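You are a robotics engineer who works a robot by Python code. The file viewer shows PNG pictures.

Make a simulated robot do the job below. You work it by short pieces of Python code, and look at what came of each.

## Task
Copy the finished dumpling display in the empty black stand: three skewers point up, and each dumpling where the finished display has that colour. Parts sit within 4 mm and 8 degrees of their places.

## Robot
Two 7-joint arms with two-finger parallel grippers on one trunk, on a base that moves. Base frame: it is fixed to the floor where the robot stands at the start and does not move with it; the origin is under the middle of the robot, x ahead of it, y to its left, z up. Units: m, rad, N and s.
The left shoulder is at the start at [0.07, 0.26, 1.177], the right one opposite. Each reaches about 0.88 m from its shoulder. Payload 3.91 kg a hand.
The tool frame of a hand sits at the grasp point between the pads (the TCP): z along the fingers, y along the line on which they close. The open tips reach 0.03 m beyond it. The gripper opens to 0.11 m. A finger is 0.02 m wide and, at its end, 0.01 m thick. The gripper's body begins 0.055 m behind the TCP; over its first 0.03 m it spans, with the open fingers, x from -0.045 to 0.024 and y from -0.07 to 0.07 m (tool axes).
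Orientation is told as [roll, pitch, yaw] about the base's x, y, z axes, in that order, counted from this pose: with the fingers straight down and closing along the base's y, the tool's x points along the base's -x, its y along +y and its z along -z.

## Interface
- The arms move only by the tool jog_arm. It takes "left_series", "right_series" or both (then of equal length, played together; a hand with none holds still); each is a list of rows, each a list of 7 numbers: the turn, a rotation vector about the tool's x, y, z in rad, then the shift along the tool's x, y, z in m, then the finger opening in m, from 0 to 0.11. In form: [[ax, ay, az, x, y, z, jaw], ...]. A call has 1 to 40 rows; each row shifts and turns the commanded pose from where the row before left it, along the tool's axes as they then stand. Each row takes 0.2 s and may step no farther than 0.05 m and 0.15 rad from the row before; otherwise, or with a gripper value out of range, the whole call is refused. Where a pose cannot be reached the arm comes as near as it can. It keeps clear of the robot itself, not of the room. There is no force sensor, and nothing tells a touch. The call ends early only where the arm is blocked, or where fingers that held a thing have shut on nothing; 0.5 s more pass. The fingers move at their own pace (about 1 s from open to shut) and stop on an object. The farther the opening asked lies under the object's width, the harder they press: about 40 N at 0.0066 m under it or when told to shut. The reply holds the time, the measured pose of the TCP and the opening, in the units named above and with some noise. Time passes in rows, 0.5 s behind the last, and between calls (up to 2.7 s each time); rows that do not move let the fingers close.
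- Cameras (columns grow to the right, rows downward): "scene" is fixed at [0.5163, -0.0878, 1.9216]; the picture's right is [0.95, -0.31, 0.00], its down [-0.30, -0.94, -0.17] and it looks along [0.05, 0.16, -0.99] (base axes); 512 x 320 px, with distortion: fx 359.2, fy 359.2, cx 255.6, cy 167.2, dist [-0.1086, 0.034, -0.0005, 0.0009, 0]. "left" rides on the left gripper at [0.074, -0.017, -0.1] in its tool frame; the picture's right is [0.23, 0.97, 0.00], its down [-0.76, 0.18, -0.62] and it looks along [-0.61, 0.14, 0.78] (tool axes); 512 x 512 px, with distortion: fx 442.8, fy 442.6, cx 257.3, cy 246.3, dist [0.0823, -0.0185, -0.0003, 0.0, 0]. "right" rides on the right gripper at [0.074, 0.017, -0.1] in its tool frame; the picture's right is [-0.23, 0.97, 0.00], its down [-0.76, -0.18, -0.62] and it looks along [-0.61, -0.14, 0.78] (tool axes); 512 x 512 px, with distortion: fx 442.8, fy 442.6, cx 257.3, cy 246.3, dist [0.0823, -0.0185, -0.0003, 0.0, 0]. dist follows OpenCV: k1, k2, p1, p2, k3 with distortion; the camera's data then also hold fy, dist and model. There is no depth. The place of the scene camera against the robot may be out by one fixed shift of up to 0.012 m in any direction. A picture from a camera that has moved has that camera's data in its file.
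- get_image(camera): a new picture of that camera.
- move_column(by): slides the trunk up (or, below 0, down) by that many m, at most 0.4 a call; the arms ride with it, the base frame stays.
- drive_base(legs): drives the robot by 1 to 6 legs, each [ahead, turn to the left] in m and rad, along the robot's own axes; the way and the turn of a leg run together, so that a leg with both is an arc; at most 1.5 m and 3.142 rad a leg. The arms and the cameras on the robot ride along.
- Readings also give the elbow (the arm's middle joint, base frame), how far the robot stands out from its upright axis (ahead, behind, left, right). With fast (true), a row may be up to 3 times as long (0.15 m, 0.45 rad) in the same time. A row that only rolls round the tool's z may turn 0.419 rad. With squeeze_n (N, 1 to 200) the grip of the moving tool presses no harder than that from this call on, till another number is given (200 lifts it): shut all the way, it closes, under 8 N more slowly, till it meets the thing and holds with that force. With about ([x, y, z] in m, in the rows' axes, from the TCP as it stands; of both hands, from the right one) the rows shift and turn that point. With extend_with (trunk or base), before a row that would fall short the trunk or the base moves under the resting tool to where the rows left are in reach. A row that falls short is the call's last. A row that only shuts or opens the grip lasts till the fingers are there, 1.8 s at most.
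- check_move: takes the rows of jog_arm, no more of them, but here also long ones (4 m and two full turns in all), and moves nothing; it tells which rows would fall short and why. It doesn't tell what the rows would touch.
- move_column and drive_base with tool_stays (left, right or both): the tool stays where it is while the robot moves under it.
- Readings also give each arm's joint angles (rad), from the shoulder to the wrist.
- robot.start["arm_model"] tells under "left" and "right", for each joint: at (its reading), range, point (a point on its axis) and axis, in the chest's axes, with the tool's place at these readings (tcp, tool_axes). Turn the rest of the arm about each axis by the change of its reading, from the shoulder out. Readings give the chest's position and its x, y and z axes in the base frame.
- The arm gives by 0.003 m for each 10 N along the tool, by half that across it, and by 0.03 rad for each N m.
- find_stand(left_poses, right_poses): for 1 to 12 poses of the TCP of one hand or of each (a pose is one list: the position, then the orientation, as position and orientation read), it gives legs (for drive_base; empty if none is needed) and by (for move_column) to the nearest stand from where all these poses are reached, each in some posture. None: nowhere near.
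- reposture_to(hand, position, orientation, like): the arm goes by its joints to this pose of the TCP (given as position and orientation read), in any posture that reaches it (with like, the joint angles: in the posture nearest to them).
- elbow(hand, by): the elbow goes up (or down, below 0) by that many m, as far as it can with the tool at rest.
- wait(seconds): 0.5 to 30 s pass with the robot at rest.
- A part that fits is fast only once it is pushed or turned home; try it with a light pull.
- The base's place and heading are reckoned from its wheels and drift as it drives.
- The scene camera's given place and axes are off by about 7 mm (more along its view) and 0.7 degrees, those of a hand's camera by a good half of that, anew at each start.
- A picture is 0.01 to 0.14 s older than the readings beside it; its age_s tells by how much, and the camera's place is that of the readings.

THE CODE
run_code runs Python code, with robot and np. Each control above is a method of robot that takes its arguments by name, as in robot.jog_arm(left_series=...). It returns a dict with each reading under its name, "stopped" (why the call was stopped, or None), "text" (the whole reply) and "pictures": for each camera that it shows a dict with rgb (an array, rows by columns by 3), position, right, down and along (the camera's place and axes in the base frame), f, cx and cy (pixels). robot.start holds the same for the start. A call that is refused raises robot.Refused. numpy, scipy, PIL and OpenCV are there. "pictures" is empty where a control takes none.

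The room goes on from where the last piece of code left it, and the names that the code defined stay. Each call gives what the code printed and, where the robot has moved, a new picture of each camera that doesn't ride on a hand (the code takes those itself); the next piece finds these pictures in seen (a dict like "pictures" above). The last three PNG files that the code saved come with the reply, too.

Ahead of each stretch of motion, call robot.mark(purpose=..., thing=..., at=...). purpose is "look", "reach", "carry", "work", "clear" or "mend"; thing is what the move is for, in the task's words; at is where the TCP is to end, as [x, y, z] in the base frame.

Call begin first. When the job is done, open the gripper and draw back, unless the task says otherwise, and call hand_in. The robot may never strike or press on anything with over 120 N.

Request:
begin()

```text
The code runs in /workdir/runs/start0.
time: 0.0
left_position: [0.5643, 0.2769, 1.1307]
left_orientation: [0.0, 0.001, -0.001]
left_grip_width: 0.11
left_joint angles: [2.257, 0.456, -2.094, 1.473, -1.459, 0.62, 2.459]
left_elbow: [0.3503, 0.4041, 1.3877]
right_position: [0.3586, -0.1436, 1.1759]
right_orientation: [0.002, -0.001, 0.0]
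right_grip_width: 0.1097
right_joint angles: [2.384, 0.442, -1.587, 2.213, -1.351, 0.782, -2.855]
right_elbow: [0.3145, -0.3955, 1.433]
trunk travel left (down, up): [-0.687, 0.253]
robot x, y, heading: [0.0016, 0.0011, 0.001]
stands out: [0.618, 0.284, 0.485, 0.453]
chest position: [0.0005, -0.0002, 1.1765]
chest axes: [[1.0, 0.0, -0.0002], [0.0, 1.0, 0.0], [0.0002, 0.0, 1.0]]
at 0 s; pictures: scene
```

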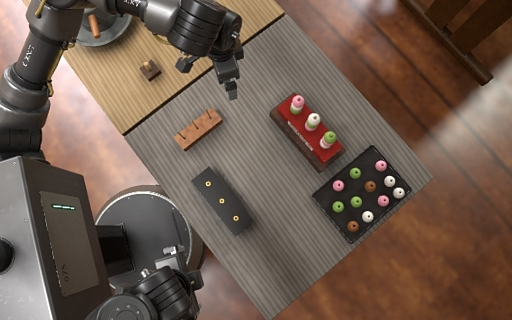

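```python
from PIL import Image
import cv2, json
print(robot.start.keys())
print(robot.start['arm_model'])
P={}
for c in ['scene','left','right']:
    r=robot.get_image(camera=c)
    p=r['pictures'][c]; P[c]=p
    print(c,{k:v for k,v in p.items() if k!='rgb'})
    im=Image.fromarray(np.array(p['rgb'],dtype=np.uint8))
    s=3 if c=='scene' else 2
    im.resize((im.width*s,im.height*s),Image.LANCZOS).save(c+'.png')
print(r['text'])
```

```text
dict_keys(['stopped', 'text', 'time', 'left_position', 'left_orientation', 'left_grip_width', 'left_joint angles', 'left_elbow', 'right_position', 'right_orientation', 'right_grip_width', 'right_joint angles', 'right_elbow', 'trunk travel left (down, up)', 'robot x, y, heading', 'stands out', 'chest position', 'chest axes', 'pictures', 'arm_model'])
{'left': {'at': [2.25636, 0.45536, -2.09509, 1.47271, -1.45997, 0.61907, 2.45882], 'range': [[-1.15192, 2.96706], [-0.40143, 2.56563], [-2.56563, 2.56563], [0.03491, 2.51327], [-1.46608, 1.46608], [-2.00713, 2.00713], [-3.00197, 3.00197]], 'point': [[0.0698, 0.1877, 0.0001], [0.0698, 0.2601, 0.0001], [0.1487, 0.31, 0.0647], [0.3518, 0.4024, 0.2108], [0.5284, 0.2488, 0.2079], [0.5634, 0.2772, 0.1447], [0.5634, 0.2772, 0.0897]], 'axis': [[0.0, -1.0, 0.0], [-0.6333, 0.0, 0.7739], [-0.6951, -0.4398, -0.5687], [0.3778, 0.4497, -0.8094], [-0.6318, -0.5138, -0.5803], [-0.6309, 0.7759, -0.0001], [-0.0002, 0.0, 1.0]], 'slides': [False, False, False, False, False, False, False], 'tcp': [0.5634, 0.2772, -0.0453], 'tool_axes': [[-1.0, 0.0, -0.0002], [0.0, 1.0, 0.0], [0.0002, 0.0, -1.0]]}, 'right': {'at': [2.38464, 0.44174, -1.58685, 2.21238, -1.35088, 0.78173, -2.85606], 'range': [[-1.15192, 2.96706], [-0.40143, 2.56563], [-2.56563, 2.56563], [0.03491, 2.51327], [-1.46608, 1.46608], [-2.00713, 2.00713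], [-3.00197, 3.00197]], 'point': [[0.0698, -0.1878, 0.0001], [0.0698, -0.2602, 0.0001], [0.1403, -0.3087, 0.0747], [0.3141, -0.394, 0.2581], [0.3057, -0.1604, 0.2444], [0.3582, -0.1449, 0.1895], [0.3583, -0.1448, 0.1345]], 'axis': [[0.0, -1.0, 0.0], [0.7271, 0.0, -0.6865], [0.6206, -0.4276, 0.6573], [-0.7223, 0.0144, 0.6914], [0.6798, 0.1985, 0.706], [-0.2815, 0.9596, 0.0013], [0.0016, 0.0019, -1.0]], 'slides': [False, False, False, False, False, False, False], 'tcp': [0.3585, -0.1445, -0.0005], 'tool_axes': [[-1.0, 0.0001, -0.0016], [0.0001, 1.0, 0.0019], [0.0016, 0.0019, -1.0]]}}
scene {'position': array([ 0.5163, -0.0878,  1.9216]), 'right': array([ 0.9515, -0.3078,  0.    ]), 'down': array([-0.3034, -0.9379, -0.1682]), 'along': array([ 0.0518,  0.16  , -0.9858]), 'f': 359.2, 'cx': 255.6, 'cy': 167.2, 'fy': 359.2, 'dist': array([-0.1086,  0.034 , -0.0005,  0.0009,  0.    ]), 'model': 'radial', 'age_s': 0.102}
left {'position': array([0.4902, 0.2607, 1.2312]), 'right': array([-2.262e-01,  9.740e-01, -7.000e-04]), 'down': array([0.7617, 0.1773, 0.6233]), 'along': array([ 0.6072,  0.1405, -0.7821]), 'f': 442.8, 'cx': 257.3, 'cy': 246.3, 'fy': 442.6, 'dist': array([ 0.0823, -0.0185, -0.0003,  0.    ,  0.    ]), 'model': 'radial', 'age_s': 0.098}
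right {'position': array([ 0.2843, -0.1279,  1.2766]), 'right': array([0.2289, 0.9734, 0.0024]), 'down': array([ 0.7601, -0.1803,  0.6244]), 'along': array([ 0.6082, -0.1411, -0.7811]), 'f': 442.8, 'cx': 257.3, 'cy': 246.3, 'fy': 442.6, 'dist': array([ 0.0823, -0.0185, -0.0003,  0.    ,  0.    ]), 'model': 'radial', 'age_s': 0.096}
taken
at 0 s; pictures: scene.png, left.png, right.png
```

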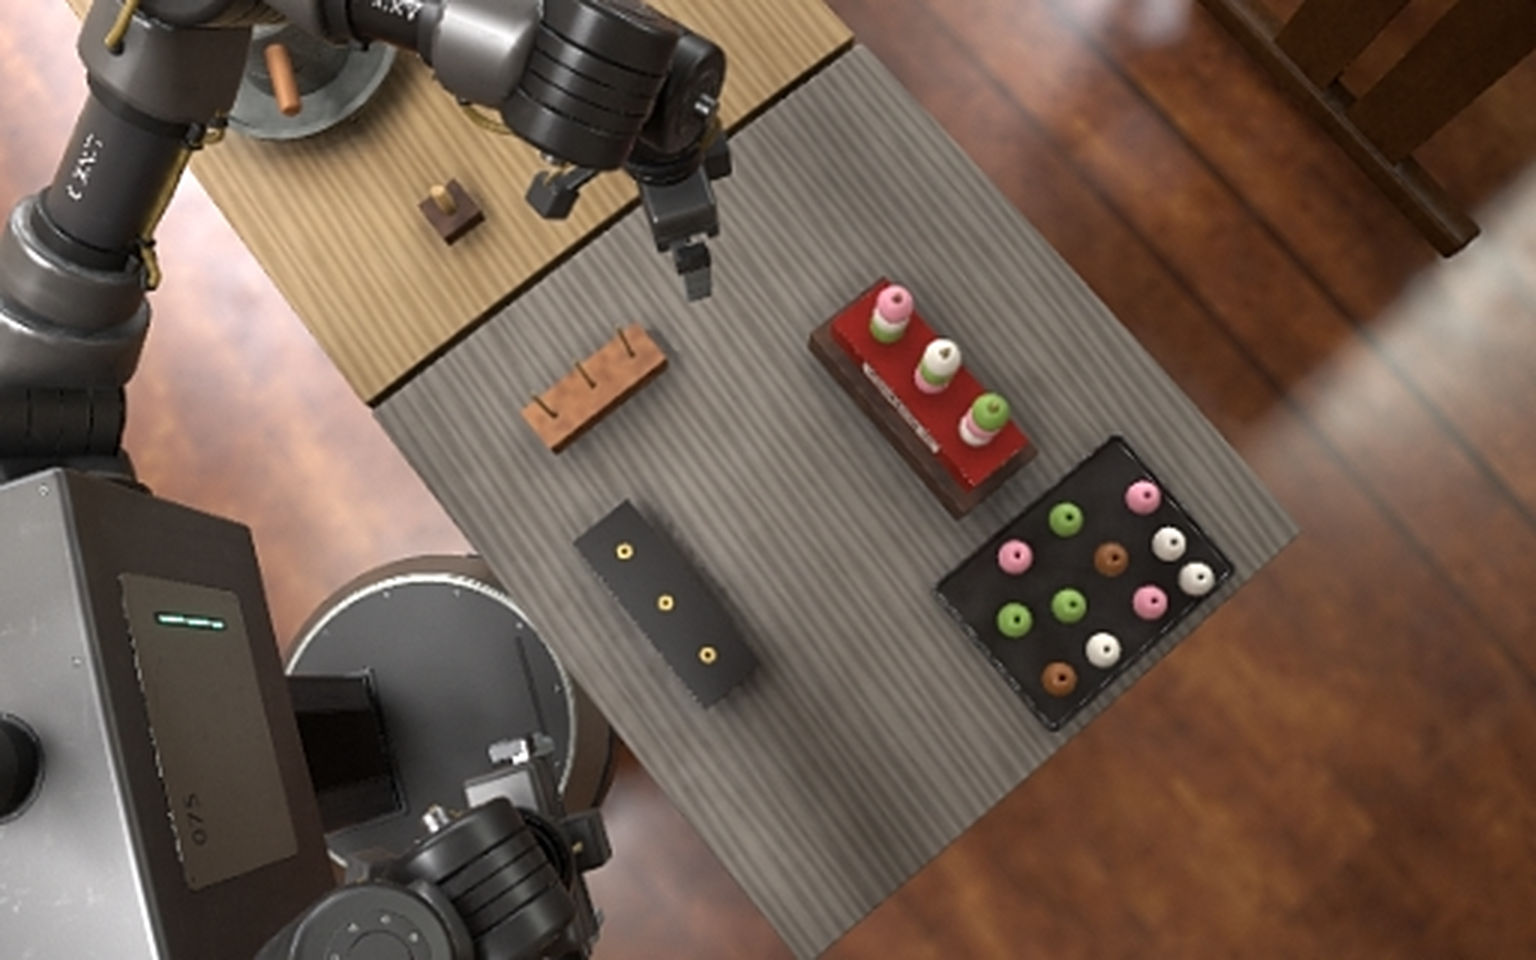

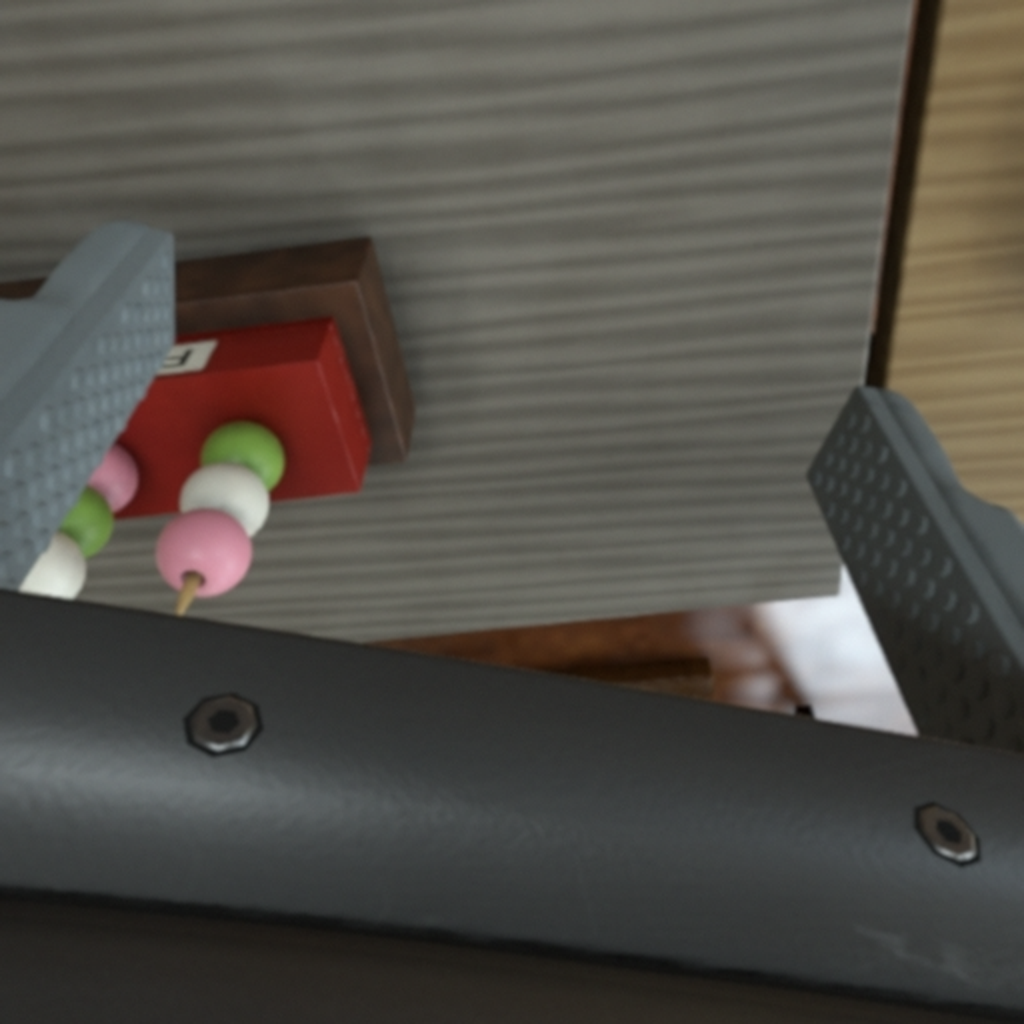

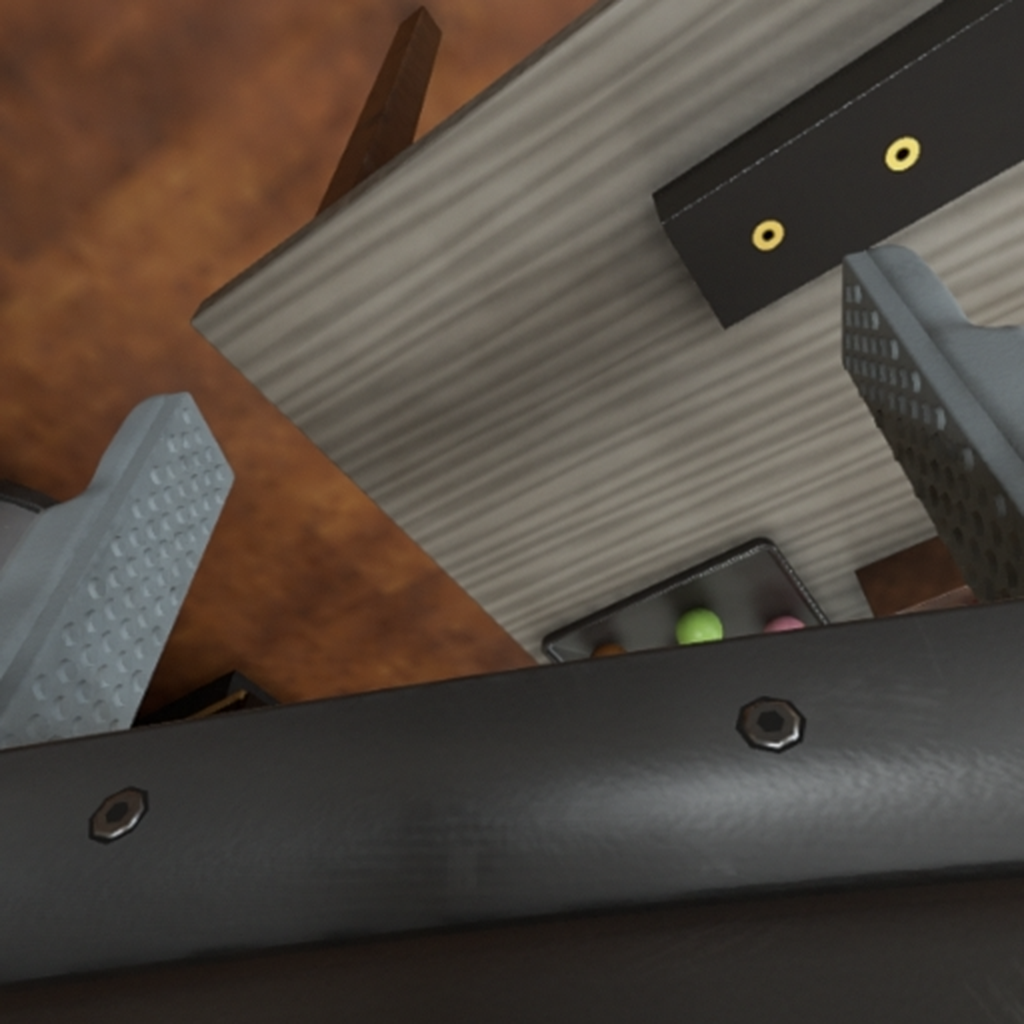

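```python
def grab(c,n=1):
    acc=None
    for i in range(n):
        r=robot.get_image(camera=c); p=r['pictures'][c]
        a=np.array(p['rgb'],dtype=float)
        acc=a if acc is None else acc+a
    p=dict(p); p['rgb']=acc/n; p['r']={k:v for k,v in r.items() if k!='pictures'}
    return p
def crop(p,x0,y0,x1,y1,s,name,gain=1.0):
    a=np.clip(np.array(p['rgb'],dtype=float)*gain,0,255).astype(np.uint8)[y0:y1,x0:x1]
    im=cv2.resize(a,None,fx=s,fy=s,interpolation=cv2.INTER_CUBIC)
    Image.fromarray(im).save(name)
S0=grab('scene',8)
print(S0['r'])
crop(S0,160,95,240,165,12,'a.png')
crop(S0,260,80,360,180,10,'b.png')
crop(S0,305,135,420,250,9,'c.png')
```

```text
{'stopped': None, 'text': 'taken', 'taken': ''}
at 0 s; pictures: a.png, b.png, c.png
```

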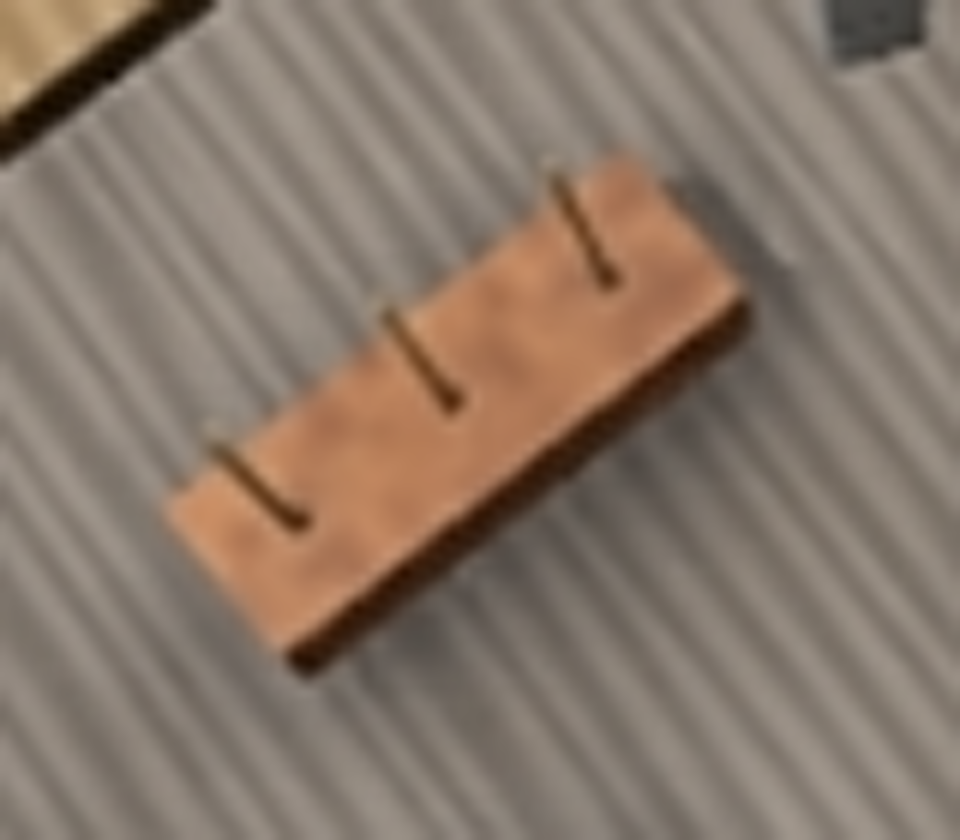

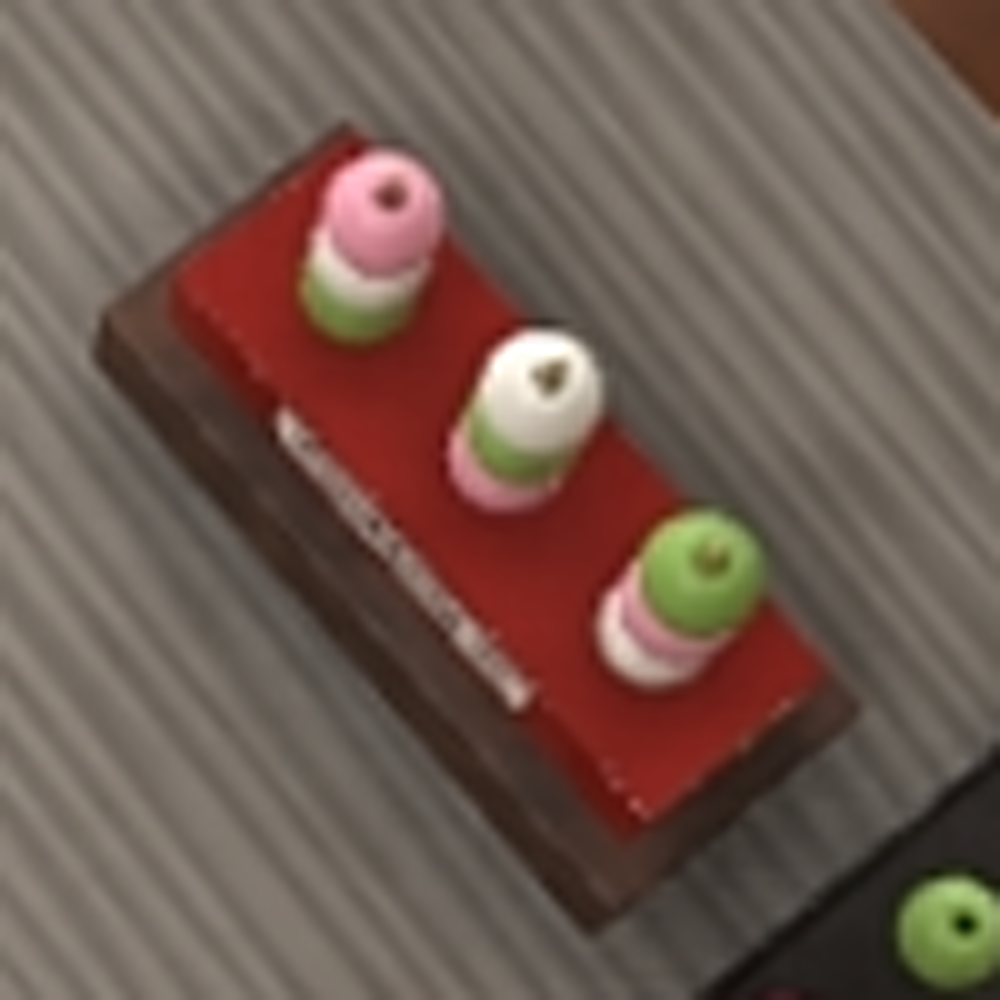

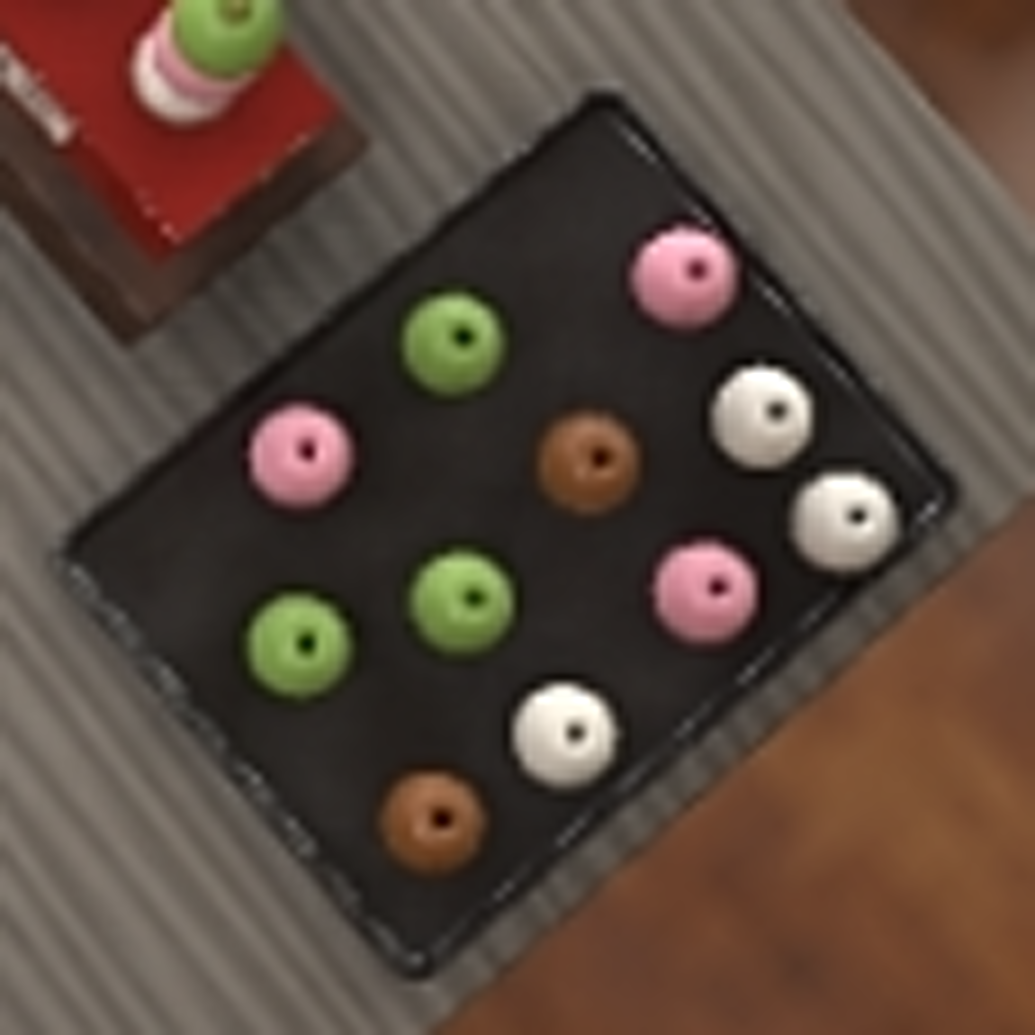

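```python
from scipy.spatial.transform import Rotation as Rot
from scipy.optimize import least_squares
np.set_printoptions(precision=4,suppress=True,linewidth=150)
def Kmat(p): return np.array([[p['f'],0,p['cx']],[0,p['fy'],p['cy']],[0,0,1.]])
def camR(p):
    R=np.array([p['right'],p['down'],p['along']]).T
    u,s,v=np.linalg.svd(R); return u@v
def ray(p,uv):
    n=cv2.undistortPointsIter(np.array([[uv]],dtype=float),Kmat(p),np.array(p['dist']),None,None,(3,50,1e-9))[0,0]
    d=camR(p)@np.array([n[0],n[1],1.]); return np.array(p['position']),d/np.linalg.norm(d)
def proj(p,X):
    X=np.atleast_2d(X); c=(X-p['position'])@camR(p)
    return cv2.projectPoints(c.reshape(-1,1,3),np.zeros(3),np.zeros(3),Kmat(p),np.array(p['dist']))[0].reshape(-1,2)
def onz(p,uv,z):
    o,d=ray(p,uv); return o+d*(z-o[2])/d[2]
def tri(obs):
    A=np.zeros((3,3));b=np.zeros(3);rs=[]
    for p,uv in obs:
        o,d=ray(p,uv);M=np.eye(3)-np.outer(d,d);A+=M;b+=M@o;rs.append((o,M))
    X=np.linalg.solve(A,b); return X,[round(float(np.linalg.norm(M@(X-o))),4) for o,M in rs]
L0=grab('left',6);R0=grab('right',6)
def s3(u,v): return ((u+.5)/3-.5,(v+.5)/3-.5)
def s2(u,v): return ((u+.5)/2-.5,(v+.5)/2-.5)
print('ring3',tri([(S0,s3(708,655)),(R0,s2(768,235))]))
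print('ring2',tri([(S0,s3(666,603)),(R0,s2(902,154))]))
print('table corner',tri([(S0,s3(808,962)),(R0,s2(192,322))]))
print('green',tri([(S0,s3(1015,620)),(R0,s2(699,629))]))
print('tray corner',tri([(S0,s3(936,590)),(R0,s2(768,541))]))
print('pink top',tri([(S0,s3(895,304)),(L0,s2(204,553))]))
print('green bot',tri([(S0,s3(887,327)),(L0,s2(243,460))]))
print('table corner',tri([(S0,s3(862,45)),(L0,s2(840,595))]))
print('red corner',tri([(S0,s3(831,324)),(L0,s2(320,360))]))
crop(S0,185,160,260,245,12,'a.png')
crop(L0,40,100,240,330,5,'b.png')
```

```text
ring3 (array([ 0.4718, -0.0465,  0.8776]), [0.0045, 0.0045])
ring2 (array([0.4493, 0.013 , 0.8747]), [0.006, 0.006])
table corner (array([ 0.4714, -0.3539,  0.8331]), [0.001, 0.001])
green (array([ 0.7723, -0.1051,  0.843 ]), [0.0023, 0.0023])
tray corner (array([ 0.7085, -0.0512,  0.8325]), [0.0022, 0.0022])
pink top (array([0.7308, 0.2009, 0.9907]), [0.0012, 0.0012])
green bot (array([0.7299, 0.2003, 0.9333]), [0.0001, 0.0001])
table corner (array([0.8371, 0.5545, 0.8284]), [0.0023, 0.0023])
red corner (array([0.6825, 0.2246, 0.9197]), [0.0011, 0.0011])
at 0 s; pictures: a.png, b.png
```

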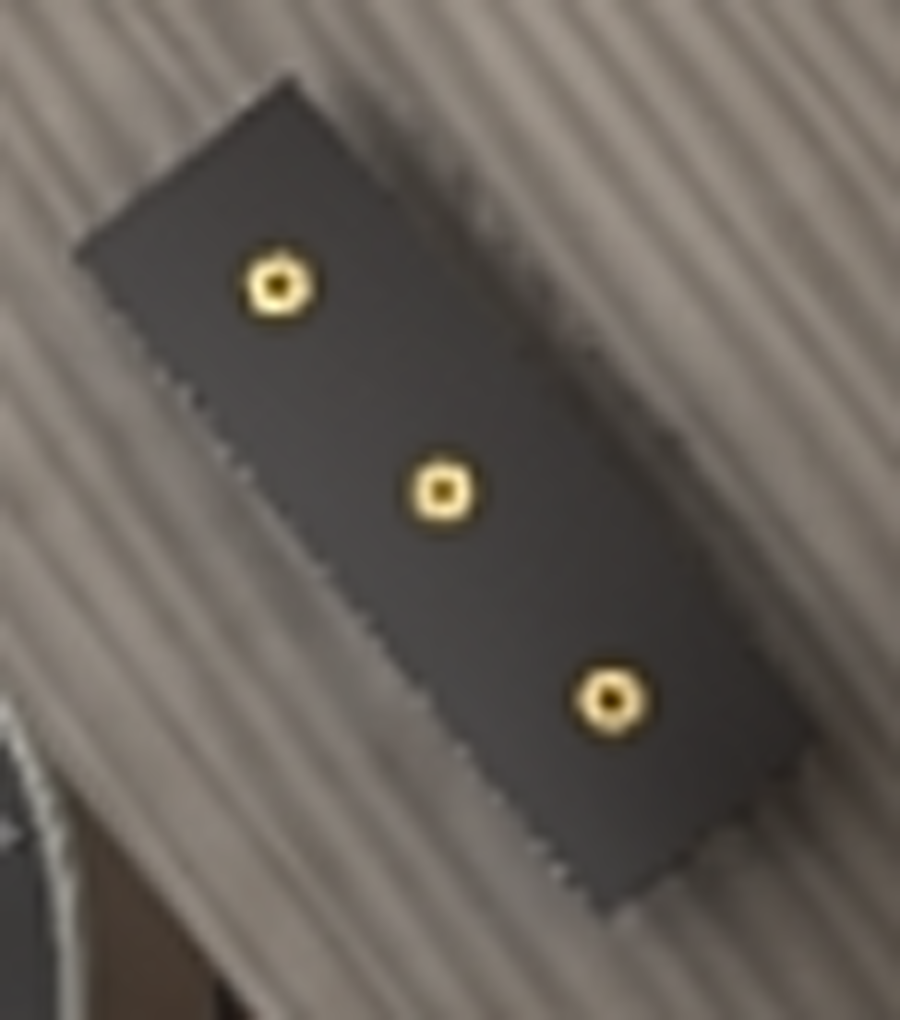

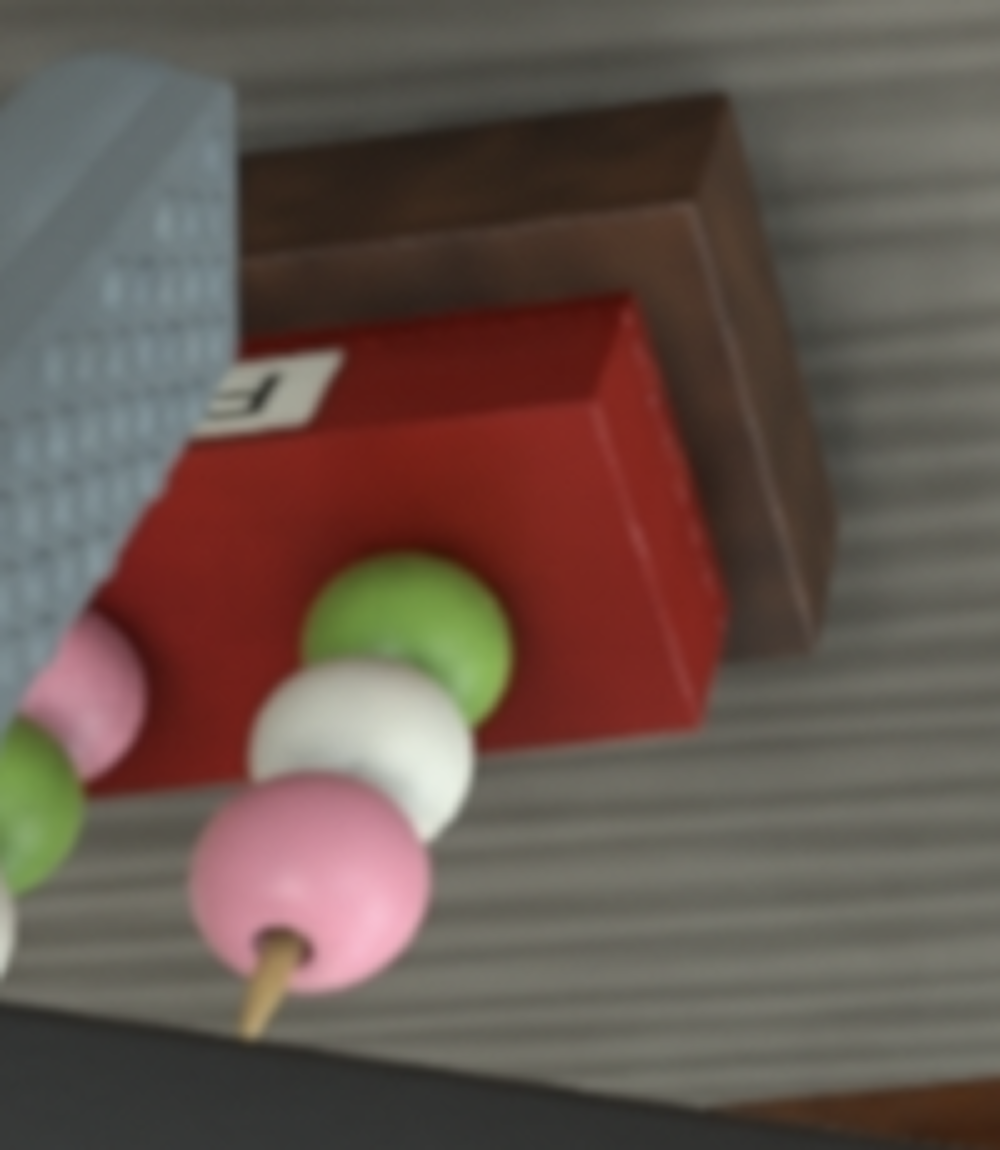

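```python
def cc(x0,y0,s,u,v): return (x0+(u+.5)/s-.5,y0+(v+.5)/s-.5)
for zt in [0.86,0.87,0.88]:
  for b,t in [((300,523),(208,432)),((452,405),(380,302)),((608,282),(548,163))]:
    B=onz(S0,cc(160,95,12,*b),zt);o,d=ray(S0,cc(160,95,12,*t))
    k=np.dot(B[:2]-o[:2],d[:2])/np.dot(d[:2],d[:2]); print(zt,B,o+k*d)
print([onz(S0,cc(160,95,12,*c),.87) for c in [(163,505),(288,655),(745,290),(625,148)]])
print(onz(S0,cc(160,95,12,305,682),.83),onz(S0,cc(160,95,12,755,320),.83))
for c in [(278,285),(442,491),(611,700)]: print('hole',onz(S0,cc(185,160,12,*c),.875))
D={'p1':(300,456),'g1':(453,343),'p2':(685,277),'b1':(588,461),'w1':(762,417),'w2':(844,522),'p3':(705,592),'g2':(462,602),'g3':(299,644),'w3':(564,735),'b2':(433,821)}
for k,c in D.items(): print(k,onz(S0,cc(305,135,9,*c),.85))
for c in [(385,212),(541,390),(703,572)]: print('model',onz(S0,cc(260,80,10,*c),.99))
print('tray',[onz(S0,cc(305,135,9,*c),.84) for c in [(60,555),(603,88),(962,490),(415,985)]])
print('table',[onz(S0,s3(*c),.83) for c in [(372,408),(862,45),(1300,530),(808,962)]])
print(robot.start['text'])
```

```text
0.86 [0.3931 0.2371 0.86  ] [0.3896 0.2357 0.9553]
0.86 [0.4388 0.2549 0.86  ] [0.4364 0.2543 0.9528]
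0.86 [0.4862 0.2738 0.86  ] [0.4838 0.2736 0.9558]
0.87 [0.3943 0.2341 0.87  ] [0.3908 0.2327 0.9644]
0.87 [0.4396 0.2516 0.87  ] [0.4372 0.2511 0.9619]
0.87 [0.4865 0.2704 0.87  ] [0.4841 0.2702 0.9649]
0.88 [0.3955 0.231  0.88  ] [0.392  0.2296 0.9735]
0.88 [0.4403 0.2484 0.88  ] [0.4379 0.2479 0.971 ]
0.88 [0.4868 0.267  0.88  ] [0.4844 0.2668 0.974 ]
[array([0.3623, 0.2495, 0.87  ]), array([0.3821, 0.2022, 0.87  ]), array([0.5191, 0.2575, 0.87  ]), array([0.5008, 0.3034, 0.87  ])]
[0.3792 0.2049 0.83  ] [0.5193 0.2619 0.83  ]
hole [0.4225 0.0798 0.875 ]
hole [0.446  0.0192 0.875 ]
hole [ 0.47   -0.0415  0.875 ]
p1 [ 0.7918 -0.0428  0.85  ]
g1 [ 0.8547 -0.0229  0.85  ]
p2 [ 0.9392 -0.0264  0.85  ]
b1 [ 0.8846 -0.0749  0.85  ]
w1 [ 0.9472 -0.0796  0.85  ]
w2 [ 0.9612 -0.1219  0.85  ]
p3 [ 0.907  -0.1288  0.85  ]
g2 [ 0.8271 -0.1059  0.85  ]
g3 [ 0.77   -0.1018  0.85  ]
w3 [ 0.8445 -0.1583  0.85  ]
b2 [ 0.7928 -0.1709  0.85  ]
model [0.7321 0.2029 0.99  ]
model [0.7557 0.1421 0.99  ]
model [0.7802 0.081  0.99  ]
tray [array([ 0.7056, -0.0486,  0.84  ]), array([0.9398, 0.0452, 0.84  ]), array([ 1.0091, -0.125 ,  0.84  ]), array([ 0.7712, -0.2206,  0.84  ])]
table [array([0.2055, 0.3153, 0.83  ]), array([0.8365, 0.5563, 0.83  ]), array([ 1.0956, -0.1102,  0.83  ]), array([ 0.4708, -0.3555,  0.83  ])]
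time: 0.0
left_position: [0.5643, 0.2769, 1.1307]
left_orientation: [0.0, 0.001, -0.001]
left_grip_width: 0.11
left_joint angles: [2.257, 0.456, -2.094, 1.473, -1.459, 0.62, 2.459]
left_elbow: [0.3503, 0.4041, 1.3877]
right_position: [0.3586, -0.1436, 1.1759]
right_orientation: [0.002, -0.001, 0.0]
right_grip_width: 0.1097
right_joint angles: [2.384, 0.442, -1.587, 2.213, -1.351, 0.782, -2.855]
right_elbow: [0.3145, -0.3955, 1.433]
trunk travel left (down, up): [-0.687, 0.253]
robot x, y, heading: [0.0016, 0.0011, 0.001]
stands out: [0.618, 0.284, 0.485, 0.453]
chest position: [0.0005, -0.0002, 1.1765]
chest axes: [[1.0, 0.0, -0.0002], [0.0, 1.0, 0.0], [0.0002, 0.0, 1.0]]
at 0 s; pictures: none, as the robot has not moved
```

```python
AM=robot.start['arm_model']
def fk(h,q,full=False):
    m=AM[h];R=np.eye(3);t=np.zeros(3);pts=[];axs=[]
    for i in range(7):
        p=np.array(m['point'][i]);a=np.array(m['axis'][i]);a=a/np.linalg.norm(a)
        pts.append(R@p+t);axs.append(R@a)
        Ri=Rot.from_rotvec(a*(q[i]-m['at'][i])).as_matrix()
        t=R@(p-Ri@p)+t;R=R@Ri
    T=R@np.array(m['tcp'])+t;RR=R@np.array(m['tool_axes']).T
    return (T,RR,np.array(pts),np.array(axs)) if full else (T,RR)
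for e in [0.035,0.3,0.6,1,2,2.5]:
    q=np.array(AM['right']['at']);q[3]=e
    T,R,pts,axs=fk('right',q,True);print(e,np.linalg.norm(pts[5]-pts[1]))
print(fk('right',np.zeros(7),True))
print('leg foot',onz(R0,s2(425,15),0))
for z in [0.2,0.3,0.4]:
    print(z,'col',onz(S0,s3(372,675),z),onz(S0,s3(405,810),z),'base rim',onz(S0,s3(615,735),z),onz(S0,s3(450,555),z),onz(S0,s3(575,720),z),onz(S0,s3(290,665),z))
for z in [0.9,1.0,1.1,1.2,1.3]:
    print(z,'chest',onz(S0,s3(250,527),z),onz(S0,s3(60,470),z),onz(S0,s3(328,870),z))
print('dark things',onz(R0,s2(235,675),0),onz(R0,s2(40,500),0))
import inspect
print([m for m in dir(robot) if not m.startswith('_')])
```

```text
0.035 0.6329626687484974
0.3 0.6344664697293327
0.6 0.623501496305131
1 0.5885060893615595
2 0.41298181060574524
2.5 0.2943751504568243
(array([ 0.07  , -0.2602, -0.8779]), array([[-1.    ,  0.0001,  0.0005],
       [ 0.0001,  1.    , -0.    ],
       [-0.0005, -0.    , -1.    ]]), array([[ 0.0698, -0.1878,  0.0001],
       [ 0.0698, -0.2602,  0.0001],
       [ 0.0698, -0.2602, -0.1134],
       [ 0.1008, -0.2602, -0.3783],
       [ 0.0699, -0.2602, -0.6104],
       [ 0.0699, -0.2602, -0.6879],
       [ 0.0699, -0.2602, -0.7429]]), array([[ 0.    , -1.    ,  0.    ],
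       [-1.    ,  0.    , -0.0003],
       [ 0.0003, -0.0001, -1.    ],
       [-0.0001, -1.    ,  0.    ],
       [-1.    ,  0.0001, -0.0004],
       [-0.0002, -1.    , -0.0001],
       [ 0.0005, -0.    , -1.    ]]))
leg foot [ 0.4958 -0.2919  0.    ]
0.2 col [-0.0847  0.12    0.2   ] [-0.0898 -0.1004  0.2   ] base rim [ 0.2634 -0.0876  0.2   ] [0.089  0.2683 0.2   ] [ 0.2096 -0.0461  0.2   ] [-0.2114  0.1759  0.2   ]
0.3 col [-0.0498  0.1079  0.3   ] [-0.0546 -0.0997  0.3   ] base rim [ 0.2781 -0.0876  0.3   ] [0.1138 0.2476 0.3   ] [ 0.2274 -0.0485  0.3   ] [-0.1691  0.1606  0.3   ]
0.4 col [-0.0149  0.0959  0.4   ] [-0.0194 -0.0989  0.4   ] base rim [ 0.2928 -0.0876  0.4   ] [0.1387 0.227  0.4   ] [ 0.2453 -0.0509  0.4   ] [-0.1268  0.1453  0.4   ]
0.9 chest [0.078  0.2115 0.9   ] [-0.1022  0.3304  0.9   ] [ 0.0706 -0.1273  0.9   ]
1.0 chest [0.1209 0.1822 1.    ] [-0.0416  0.2894  1.    ] [ 0.1142 -0.1234  1.    ]
1.1 chest [0.1638 0.1529 1.1   ] [0.0189 0.2485 1.1   ] [ 0.1579 -0.1195  1.1   ]
1.2 chest [0.2067 0.1236 1.2   ] [0.0795 0.2076 1.2   ] [ 0.2015 -0.1157  1.2   ]
1.3 chest [0.2496 0.0943 1.3   ] [0.14   0.1666 1.3   ] [ 0.2451 -0.1118  1.3   ]
dark things [ 1.6314 -1.068   0.    ] [ 1.0951 -1.2013  0.    ]
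['Refused', 'start']
at 0 s; pictures: none, as the robot has not moved
```

```python
import time
TH=np.radians(21.6);U=np.array([np.cos(TH),np.sin(TH),0]);V=np.array([-np.sin(TH),np.cos(TH),0]);C0=np.array([0.4708,-0.3555,0])
def uv(u,v,z): return C0+u*U+v*V+np.array([0,0,z])
def touv(X): return np.array([(X-C0)@U,(X-C0)@V,X[2]])
def Rz(a): return Rot.from_euler('z',a).as_matrix()
def toolR(az,tilt):
    # az: base azimuth (deg) of tool +x (camera side) ; tilt: fingers lean toward az (camera on top)
    a=np.radians(az);t=np.radians(tilt);f=np.array([np.cos(a),np.sin(a),0]);Z=np.array([0,0,1.])
    z=f*np.sin(t)-Z*np.cos(t);x=f*np.cos(t)+Z*np.sin(t);return np.array([x,np.cross(z,x),z]).T
Z0={h:fk(h,np.zeros(7),True) for h in AM}
def fkb(h,Q):
    T0,R0_,P0,A0=Z0[h];n=len(Q);R=np.tile(np.eye(3),(n,1,1));t=np.zeros((n,3));pts=[];axs=[]
    for i in range(7):
        a=A0[i];p=P0[i];pts.append(R@p+t);axs.append(R@a)
        K=np.array([[0,-a[2],a[1]],[a[2],0,-a[0]],[-a[1],a[0],0]])
        Ri=np.eye(3)+np.sin(Q[:,i])[:,None,None]*K+(1-np.cos(Q[:,i]))[:,None,None]*(K@K)
        t=np.einsum('nij,nj->ni',R,p-Ri@p)+t;R=R@Ri
    return R@T0+t,R@R0_,np.stack(pts,1),np.stack(axs,1)
LIM=np.array(AM['right']['range'])
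def ikb(h,Pt,Rt,Q,it=40):
    Q=Q.copy()
    for k in range(it):
        T,R,pts,axs=fkb(h,Q)
        e=np.concatenate([Pt-T,0.3*Rot.from_matrix(Rt@R.transpose(0,2,1)).as_rotvec()],1)
        J=np.concatenate([np.cross(axs,T[:,None]-pts),0.3*axs],2).transpose(0,2,1)
        dq=(J.transpose(0,2,1)@np.linalg.solve(J@J.transpose(0,2,1)+1e-4*np.eye(6),e[...,None]))[...,0]
        dq*=np.minimum(1,0.5/np.abs(dq).max(1,keepdims=True).clip(1e-9))
        Q=np.clip(Q+dq,LIM[:,0],LIM[:,1])
    ok=np.linalg.norm(e,axis=1)<0.002
    mar=np.minimum(Q-LIM[:,0]-np.array([0,0,0,.3,0,0,0]),LIM[:,1]-Q).min(1)
    S=np.stack([pts[:,3],(pts[:,3]+pts[:,4])/2,pts[:,4],pts[:,5],pts[:,6],(pts[:,6]+T)/2],1)
    d=np.linalg.norm(np.maximum(0,np.abs(S-np.array([0,0,-0.02]))-np.array([0.15,0.16,0.2])),axis=2).min(1)-0.06
    return Q,ok,mar,d,pts
rng=np.random.default_rng(0)
def best(h,base,poses,ns=14):
    bx,by,bh,dz=base;Rb=Rz(bh)
    Pt=np.repeat([Rb.T@(p-np.array([bx,by,1.1765+dz])) for p,R in poses],ns,0);Rt=np.repeat([Rb.T@R for p,R in poses],ns,0)
    lo=np.array([-.3,0,-2,.5,-1,-1.5,-2]);hi=np.array([2.3,1.5,1,2.2,1,1.5,2])
    Q,ok,mar,d,pts=ikb(h,Pt,Rt,rng.uniform(lo,hi,(len(Pt),7)),25)
    sc=np.where(ok&(d>0.02)&(pts[:,3,2]+1.1765+dz>0.98),mar,-1).reshape(-1,ns)
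    return sc.max(1),Q.reshape(-1,ns,7)[np.arange(len(sc)),sc.argmax(1)]
DP={k:onz(S0,cc(305,135,9,*c),.85) for k,c in D.items()}
for k in DP: print(k,touv(DP[k]))
def gp(X,phi,tilt):
    R=toolR(21.6+phi,tilt);return (X-0.02*R[:,2],R)
t0=time.time()
for (bu,bv) in [(-0.15,0.45),(-0.2,0.45),(-0.2,0.33),(-0.27,0.22),(-0.3,0.1)]:
  for hd in [0,20,40]:
   for dz in [0,0.1]:
    b=uv(bu,bv,0);base=(b[0],b[1],TH+np.radians(hd),dz)
    poses=[gp(DP['w1'],60,38),gp(DP['w2'],0,38),gp(DP['p2'],0,38),gp(DP['p2'],30,38)]
    for phi in [15,50,90]:
        for v in [.292,.422]:
            for z in [.89,1.03]: poses.append(gp(uv(.115,v,z),phi,38))
    s,_=best('right',base,poses)
    print(bu,bv,hd,dz,s[:4].round(2),s[4:].reshape(3,4).min(1).round(2))
print(time.time()-t0)
```

```text
p1 [0.4136 0.1726 0.85  ]
g1 [0.4794 0.1679 0.85  ]
p2 [0.5566 0.1336 0.85  ]
b1 [0.488  0.1086 0.85  ]
w1 [0.5445 0.0811 0.85  ]
w2 [0.542  0.0367 0.85  ]
p3 [0.489  0.0502 0.85  ]
g2 [0.4231 0.1009 0.85  ]
g3 [0.3716 0.1257 0.85  ]
w3 [0.42   0.0458 0.85  ]
b2 [0.3673 0.0531 0.85  ]
-0.15 0.45 0 0 [0.6  0.7  0.68 0.6 ] [-1. -1. -1.]
-0.15 0.45 0 0.1 [0.46 0.9  0.81 0.85] [-1. -1. -1.]
-0.15 0.45 20 0 [0.76 0.74 0.53 0.8 ] [-1. -1. -1.]
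-0.15 0.45 20 0.1 [0.73 0.91 0.84 0.97] [-1. -1. -1.]
-0.15 0.45 40 0 [0.67 0.6  0.51 0.66] [-1. -1. -1.]
-0.15 0.45 40 0.1 [0.93 0.82 0.68 0.84] [-1. -1. -1.]
-0.2 0.45 0 0 [0.15 0.73 0.61 0.76] [-1. -1. -1.]
-0.2 0.45 0 0.1 [-1.    0.69  0.73  0.54] [-1. -1. -1.]
-0.2 0.45 20 0 [0.54 0.81 0.62 0.86] [-1. -1. -1.]
-0.2 0.45 20 0.1 [0.54 1.03 0.95 0.98] [-1. -1. -1.]
-0.2 0.45 40 0 [0.79 0.67 0.68 0.75] [-1. -1. -1.]
-0.2 0.45 40 0.1 [0.75 0.89 0.84 0.94] [-1. -1. -1.]
-0.2 0.33 0 0 [0.5  0.67 0.6  0.62] [-1. -1. -1.]
-0.2 0.33 0 0.1 [0.31 0.81 0.7  0.62] [-1. -1. -1.]
-0.2 0.33 20 0 [0.77 0.56 0.61 0.82] [-1. -1. -1.]
-0.2 0.33 20 0.1 [0.77 0.92 0.81 0.77] [-1. -1. -1.]
-0.2 0.33 40 0 [0.84 0.6  0.59 0.67] [-1. -1. -1.]
-0.2 0.33 40 0.1 [0.78 0.76 0.77 0.77] [-1. -1. -1.]
-0.27 0.22 0 0 [-1.    0.5   0.19  0.22] [-1.    0.08  0.31]
-0.27 0.22 0 0.1 [-1.    0.27 -1.   -1.  ] [-1.    0.06  0.33]
-0.27 0.22 20 0 [0.66 0.65 0.48 0.8 ] [-1. -1. -1.]
-0.27 0.22 20 0.1 [0.5  0.9  0.74 0.72] [-1.   -1.    0.05]
-0.27 0.22 40 0 [0.68 0.61 0.53 0.76] [-1. -1. -1.]
-0.27 0.22 40 0.1 [0.82 0.92 0.74 0.95] [-1. -1. -1.]
-0.3 0.1 0 0 [-1.   -0.15 -1.   -1.  ] [-1.   -1.    0.01]
-0.3 0.1 0 0.1 [-1. -1. -1. -1.] [-1. -1.  0.]
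-0.3 0.1 20 0 [0.44 0.68 0.53 0.49] [-1.    0.18  0.37]
-0.3 0.1 20 0.1 [0.05 0.55 0.07 0.26] [-1.    0.12  0.21]
-0.3 0.1 40 0 [0.76 0.54 0.44 0.68] [ 0.   -1.    0.04]
-0.3 0.1 40 0.1 [0.76 0.83 0.85 0.87] [ 0.   -1.    0.06]
1.019526720046997
at 0 s; pictures: none, as the robot has not moved
```

```python
res=[];t0=time.time()
poses=[gp(DP['w1'],260,0),gp(DP['w2'],270,0),gp(DP['p2'],200,0),gp(DP['p1'],180,26),gp(DP['w3'],220,26)]
for v in [.292,.422]:
    for z in [.89,1.02]: poses.append(gp(uv(.115,v,z),180,26))
for v in [.292,.422]:
    for z in [.92,1.02]: poses.append(gp(uv(.115,v,z),220,0))
for bu in [-0.15,-0.2,-0.24,-0.27,-0.3]:
 for bv in [0.5,0.42,0.35,0.28,0.2,0.12,0.05]:
  if np.hypot(bu-.046,bv-.05)<0.335: continue
  for hd in [0,15,30,45,60]:
   a=np.radians(hd);su=bu+.07*np.cos(a)+.26*np.sin(a);sv=bv+.07*np.sin(a)-.26*np.cos(a)
   if np.hypot(su-.55,sv-.08)>0.63: continue
   for dz in [-0.08,0,0.08,0.16]:
    b=uv(bu,bv,0);base=(b[0],b[1],TH+a,dz)
    s,_=best('right',base,poses,10)
    if s.min()>0: res.append((s.min(),bu,bv,hd,dz,s.round(2)))
res.sort(key=lambda r:-r[0])
for r in res[:40]: print(r)
print(time.time()-t0)
def rpy(R): return Rot.from_matrix(R@np.diag([-1,1,-1.])).as_euler('xyz')
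def Rfrom(o): return Rot.from_euler('xyz',o).as_matrix()@np.diag([-1,1,-1.])
print(robot.find_stand(right_poses=[list(map(float,np.r_[p,rpy(R)])) for p,R in poses[:3]+poses[4:]])['text'])
```

```text
5.559871673583984
legs: [[0.0, -0.983], [0.2704, 0.0], [0.0, 2.03]]
by: -0.2
at 0 s; pictures: scene
```

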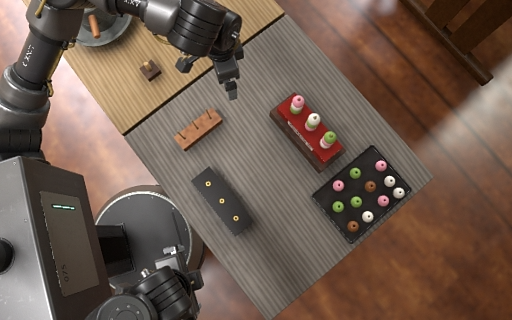

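```python
def best(h,base,poses,ns=30,dmin=0.01):
    bx,by,bh,dz=base;Rb=Rz(bh)
    Pt=np.repeat([Rb.T@(p-np.array([bx,by,1.1765+dz])) for p,R in poses],ns,0);Rt=np.repeat([Rb.T@R for p,R in poses],ns,0)
    lo=np.array([-.3,0,-2.3,.5,-1.2,-1.5,-2.8]);hi=np.array([2.7,1.8,1,2.2,1.2,1.5,2.8])
    Q,ok,mar,d,pts=ikb(h,Pt,Rt,rng.uniform(lo,hi,(len(Pt),7)),30)
    sc=np.where(ok&(d>dmin)&(pts[:,3,2]+1.1765+dz>0.98),mar,-1).reshape(-1,ns)
    return sc.max(1),Q.reshape(-1,ns,7)[np.arange(len(sc)),sc.argmax(1)]
print(touv(np.array([.27*np.cos(-.983),.27*np.sin(-.983),0])))
for bu,bv,hd in [(-0.25,0.24,38),(-0.27,0.16,45),(-0.27,0.1,45),(-0.29,0.05,55),(-0.29,0.2,60),(-0.2,0.33,30),(-0.2,0.42,50),(-0.25,0.42,75),(-0.27,0.3,75)]:
  for dz in [-0.2,-0.1,0,0.1]:
    b=uv(bu,bv,0);base=(b[0],b[1],TH+np.radians(hd),dz)
    s,_=best('right',base,poses)
    print(bu,bv,hd,dz,s.round(2))
```

```text
[-0.2504  0.2398  0.    ]
-0.25 0.24 38 -0.2 [ 0.14  0.4   0.   -1.    0.25  0.2   0.31  0.45  0.48  0.07  0.03  0.12  0.04]
-0.25 0.24 38 -0.1 [ 0.23  0.42  0.17  0.12  0.26  0.14  0.22  0.44  0.54 -1.    0.06  0.13  0.16]
-0.25 0.24 38 0 [ 0.15  0.32  0.27  0.08  0.03  0.19  0.15  0.55  0.51 -1.   -1.    0.25  0.25]
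-0.25 0.24 38 0.1 [ 0.35  0.39  0.4   0.    0.09  0.35  0.16  0.34  0.52  0.06 -1.    0.19  0.23]
-0.27 0.16 45 -0.2 [ 0.09  0.21  0.08 -1.    0.17  0.34  0.37  0.23  0.46  0.15  0.04  0.15  0.  ]
-0.27 0.16 45 -0.1 [0.22 0.3  0.13 0.   0.15 0.23 0.38 0.48 0.4  0.1  0.21 0.09 0.1 ]
-0.27 0.16 45 0 [0.27 0.27 0.18 0.14 0.12 0.33 0.29 0.5  0.47 0.08 0.06 0.14 0.16]
-0.27 0.16 45 0.1 [0.33 0.43 0.34 0.   0.   0.4  0.31 0.39 0.55 0.2  0.   0.01 0.  ]
-0.27 0.1 45 -0.2 [ 0.08  0.12  0.05 -1.    0.    0.39  0.44  0.48  0.32  0.17  0.06  0.02  0.07]
-0.27 0.1 45 -0.1 [0.34 0.19 0.15 0.   0.   0.46 0.41 0.5  0.34 0.25 0.11 0.14 0.  ]
-0.27 0.1 45 0 [0.22 0.36 0.26 0.   0.   0.29 0.07 0.5  0.44 0.   0.24 0.15 0.  ]
-0.27 0.1 45 0.1 [0.42 0.39 0.34 0.21 0.14 0.43 0.48 0.28 0.52 0.17 0.23 0.13 0.1 ]
-0.29 0.05 55 -0.2 [ 0.19  0.35  0.18  0.01  0.05  0.37  0.3   0.    0.12  0.14 -1.   -1.    0.  ]
-0.29 0.05 55 -0.1 [ 0.09  0.33  0.06  0.    0.12  0.47  0.    0.37  0.15  0.22  0.13  0.08 -1.  ]
-0.29 0.05 55 0 [0.2  0.23 0.13 0.   0.02 0.45 0.47 0.39 0.36 0.   0.23 0.01 0.  ]
-0.29 0.05 55 0.1 [0.39 0.31 0.33 0.25 0.12 0.4  0.51 0.3  0.32 0.13 0.21 0.07 0.  ]
-0.29 0.2 60 -0.2 [ 0.53  0.47  0.29  0.    0.41  0.06  0.18  0.4   0.26 -1.    0.01  0.21 -1.  ]
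-0.29 0.2 60 -0.1 [ 0.53  0.51  0.36  0.28  0.43  0.01  0.11  0.34  0.3  -1.   -1.    0.16  0.14]
-0.29 0.2 60 0 [ 0.53  0.66  0.25  0.21  0.29  0.07  0.02  0.39  0.34 -1.   -1.    0.16  0.16]
-0.29 0.2 60 0.1 [ 0.32  0.48  0.27  0.01  0.15  0.23  0.04  0.42  0.36 -1.   -1.    0.22  0.16]
-0.2 0.33 30 -0.2 [ 0.2   0.24  0.07  0.    0.42  0.01  0.25  0.31  0.31 -1.    0.03  0.22  0.13]
-0.2 0.33 30 -0.1 [ 0.15  0.23  0.1   0.15  0.32 -1.    0.05  0.26  0.35 -1.   -1.   -1.    0.22]
-0.2 0.33 30 0 [ 0.23  0.15  0.03  0.15  0.17  0.   -1.    0.31  0.27 -1.   -1.    0.1   0.11]
-0.2 0.33 30 0.1 [ 0.42  0.43  0.14  0.24  0.2   0.17 -1.    0.45  0.28 -1.   -1.    0.21  0.1 ]
-0.2 0.42 50 -0.2 [ 0.34  0.37  0.34  0.17  0.69 -1.    0.02 -1.    0.09 -1.   -1.   -1.    0.  ]
-0.2 0.42 50 -0.1 [ 0.51  0.34  0.51  0.17  0.6  -1.   -1.   -1.   -1.   -1.   -1.   -1.   -1.  ]
-0.2 0.42 50 0 [ 0.68  0.7   0.38  0.19  0.51 -1.   -1.   -1.   -1.   -1.   -1.   -1.   -1.  ]
-0.2 0.42 50 0.1 [ 0.58  0.8   0.49  0.25  0.44 -1.   -1.    0.   -1.   -1.   -1.   -1.   -1.  ]
-0.25 0.42 75 -0.2 [ 0.41  0.39  0.34  0.25  0.36 -1.    0.15 -1.    0.05 -1.    0.05 -1.   -1.  ]
-0.25 0.42 75 -0.1 [ 0.46  0.24  0.47  0.39  0.46 -1.   -1.   -1.   -1.   -1.   -1.   -1.   -1.  ]
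-0.25 0.42 75 0 [ 0.32  0.2   0.49  0.57  0.32 -1.   -1.   -1.   -1.   -1.   -1.   -1.   -1.  ]
-0.25 0.42 75 0.1 [ 0.36  0.02  0.31  0.04  0.63  0.07 -1.   -1.   -1.   -1.   -1.   -1.   -1.  ]
-0.27 0.3 75 -0.2 [ 0.35  0.39  0.37  0.    0.3  -1.    0.1  -1.    0.18 -1.   -1.   -1.    0.06]
-0.27 0.3 75 -0.1 [ 0.55  0.47  0.43  0.43  0.54 -1.   -1.   -1.   -1.   -1.   -1.   -1.   -1.  ]
-0.27 0.3 75 0 [ 0.6   0.51  0.62  0.27  0.61 -1.   -1.   -1.   -1.   -1.   -1.   -1.   -1.  ]
-0.27 0.3 75 0.1 [ 0.66  0.42  0.58  0.25  0.72 -1.   -1.    0.1  -1.   -1.   -1.   -1.   -1.  ]
at 0 s; pictures: none, as the robot has not moved
```

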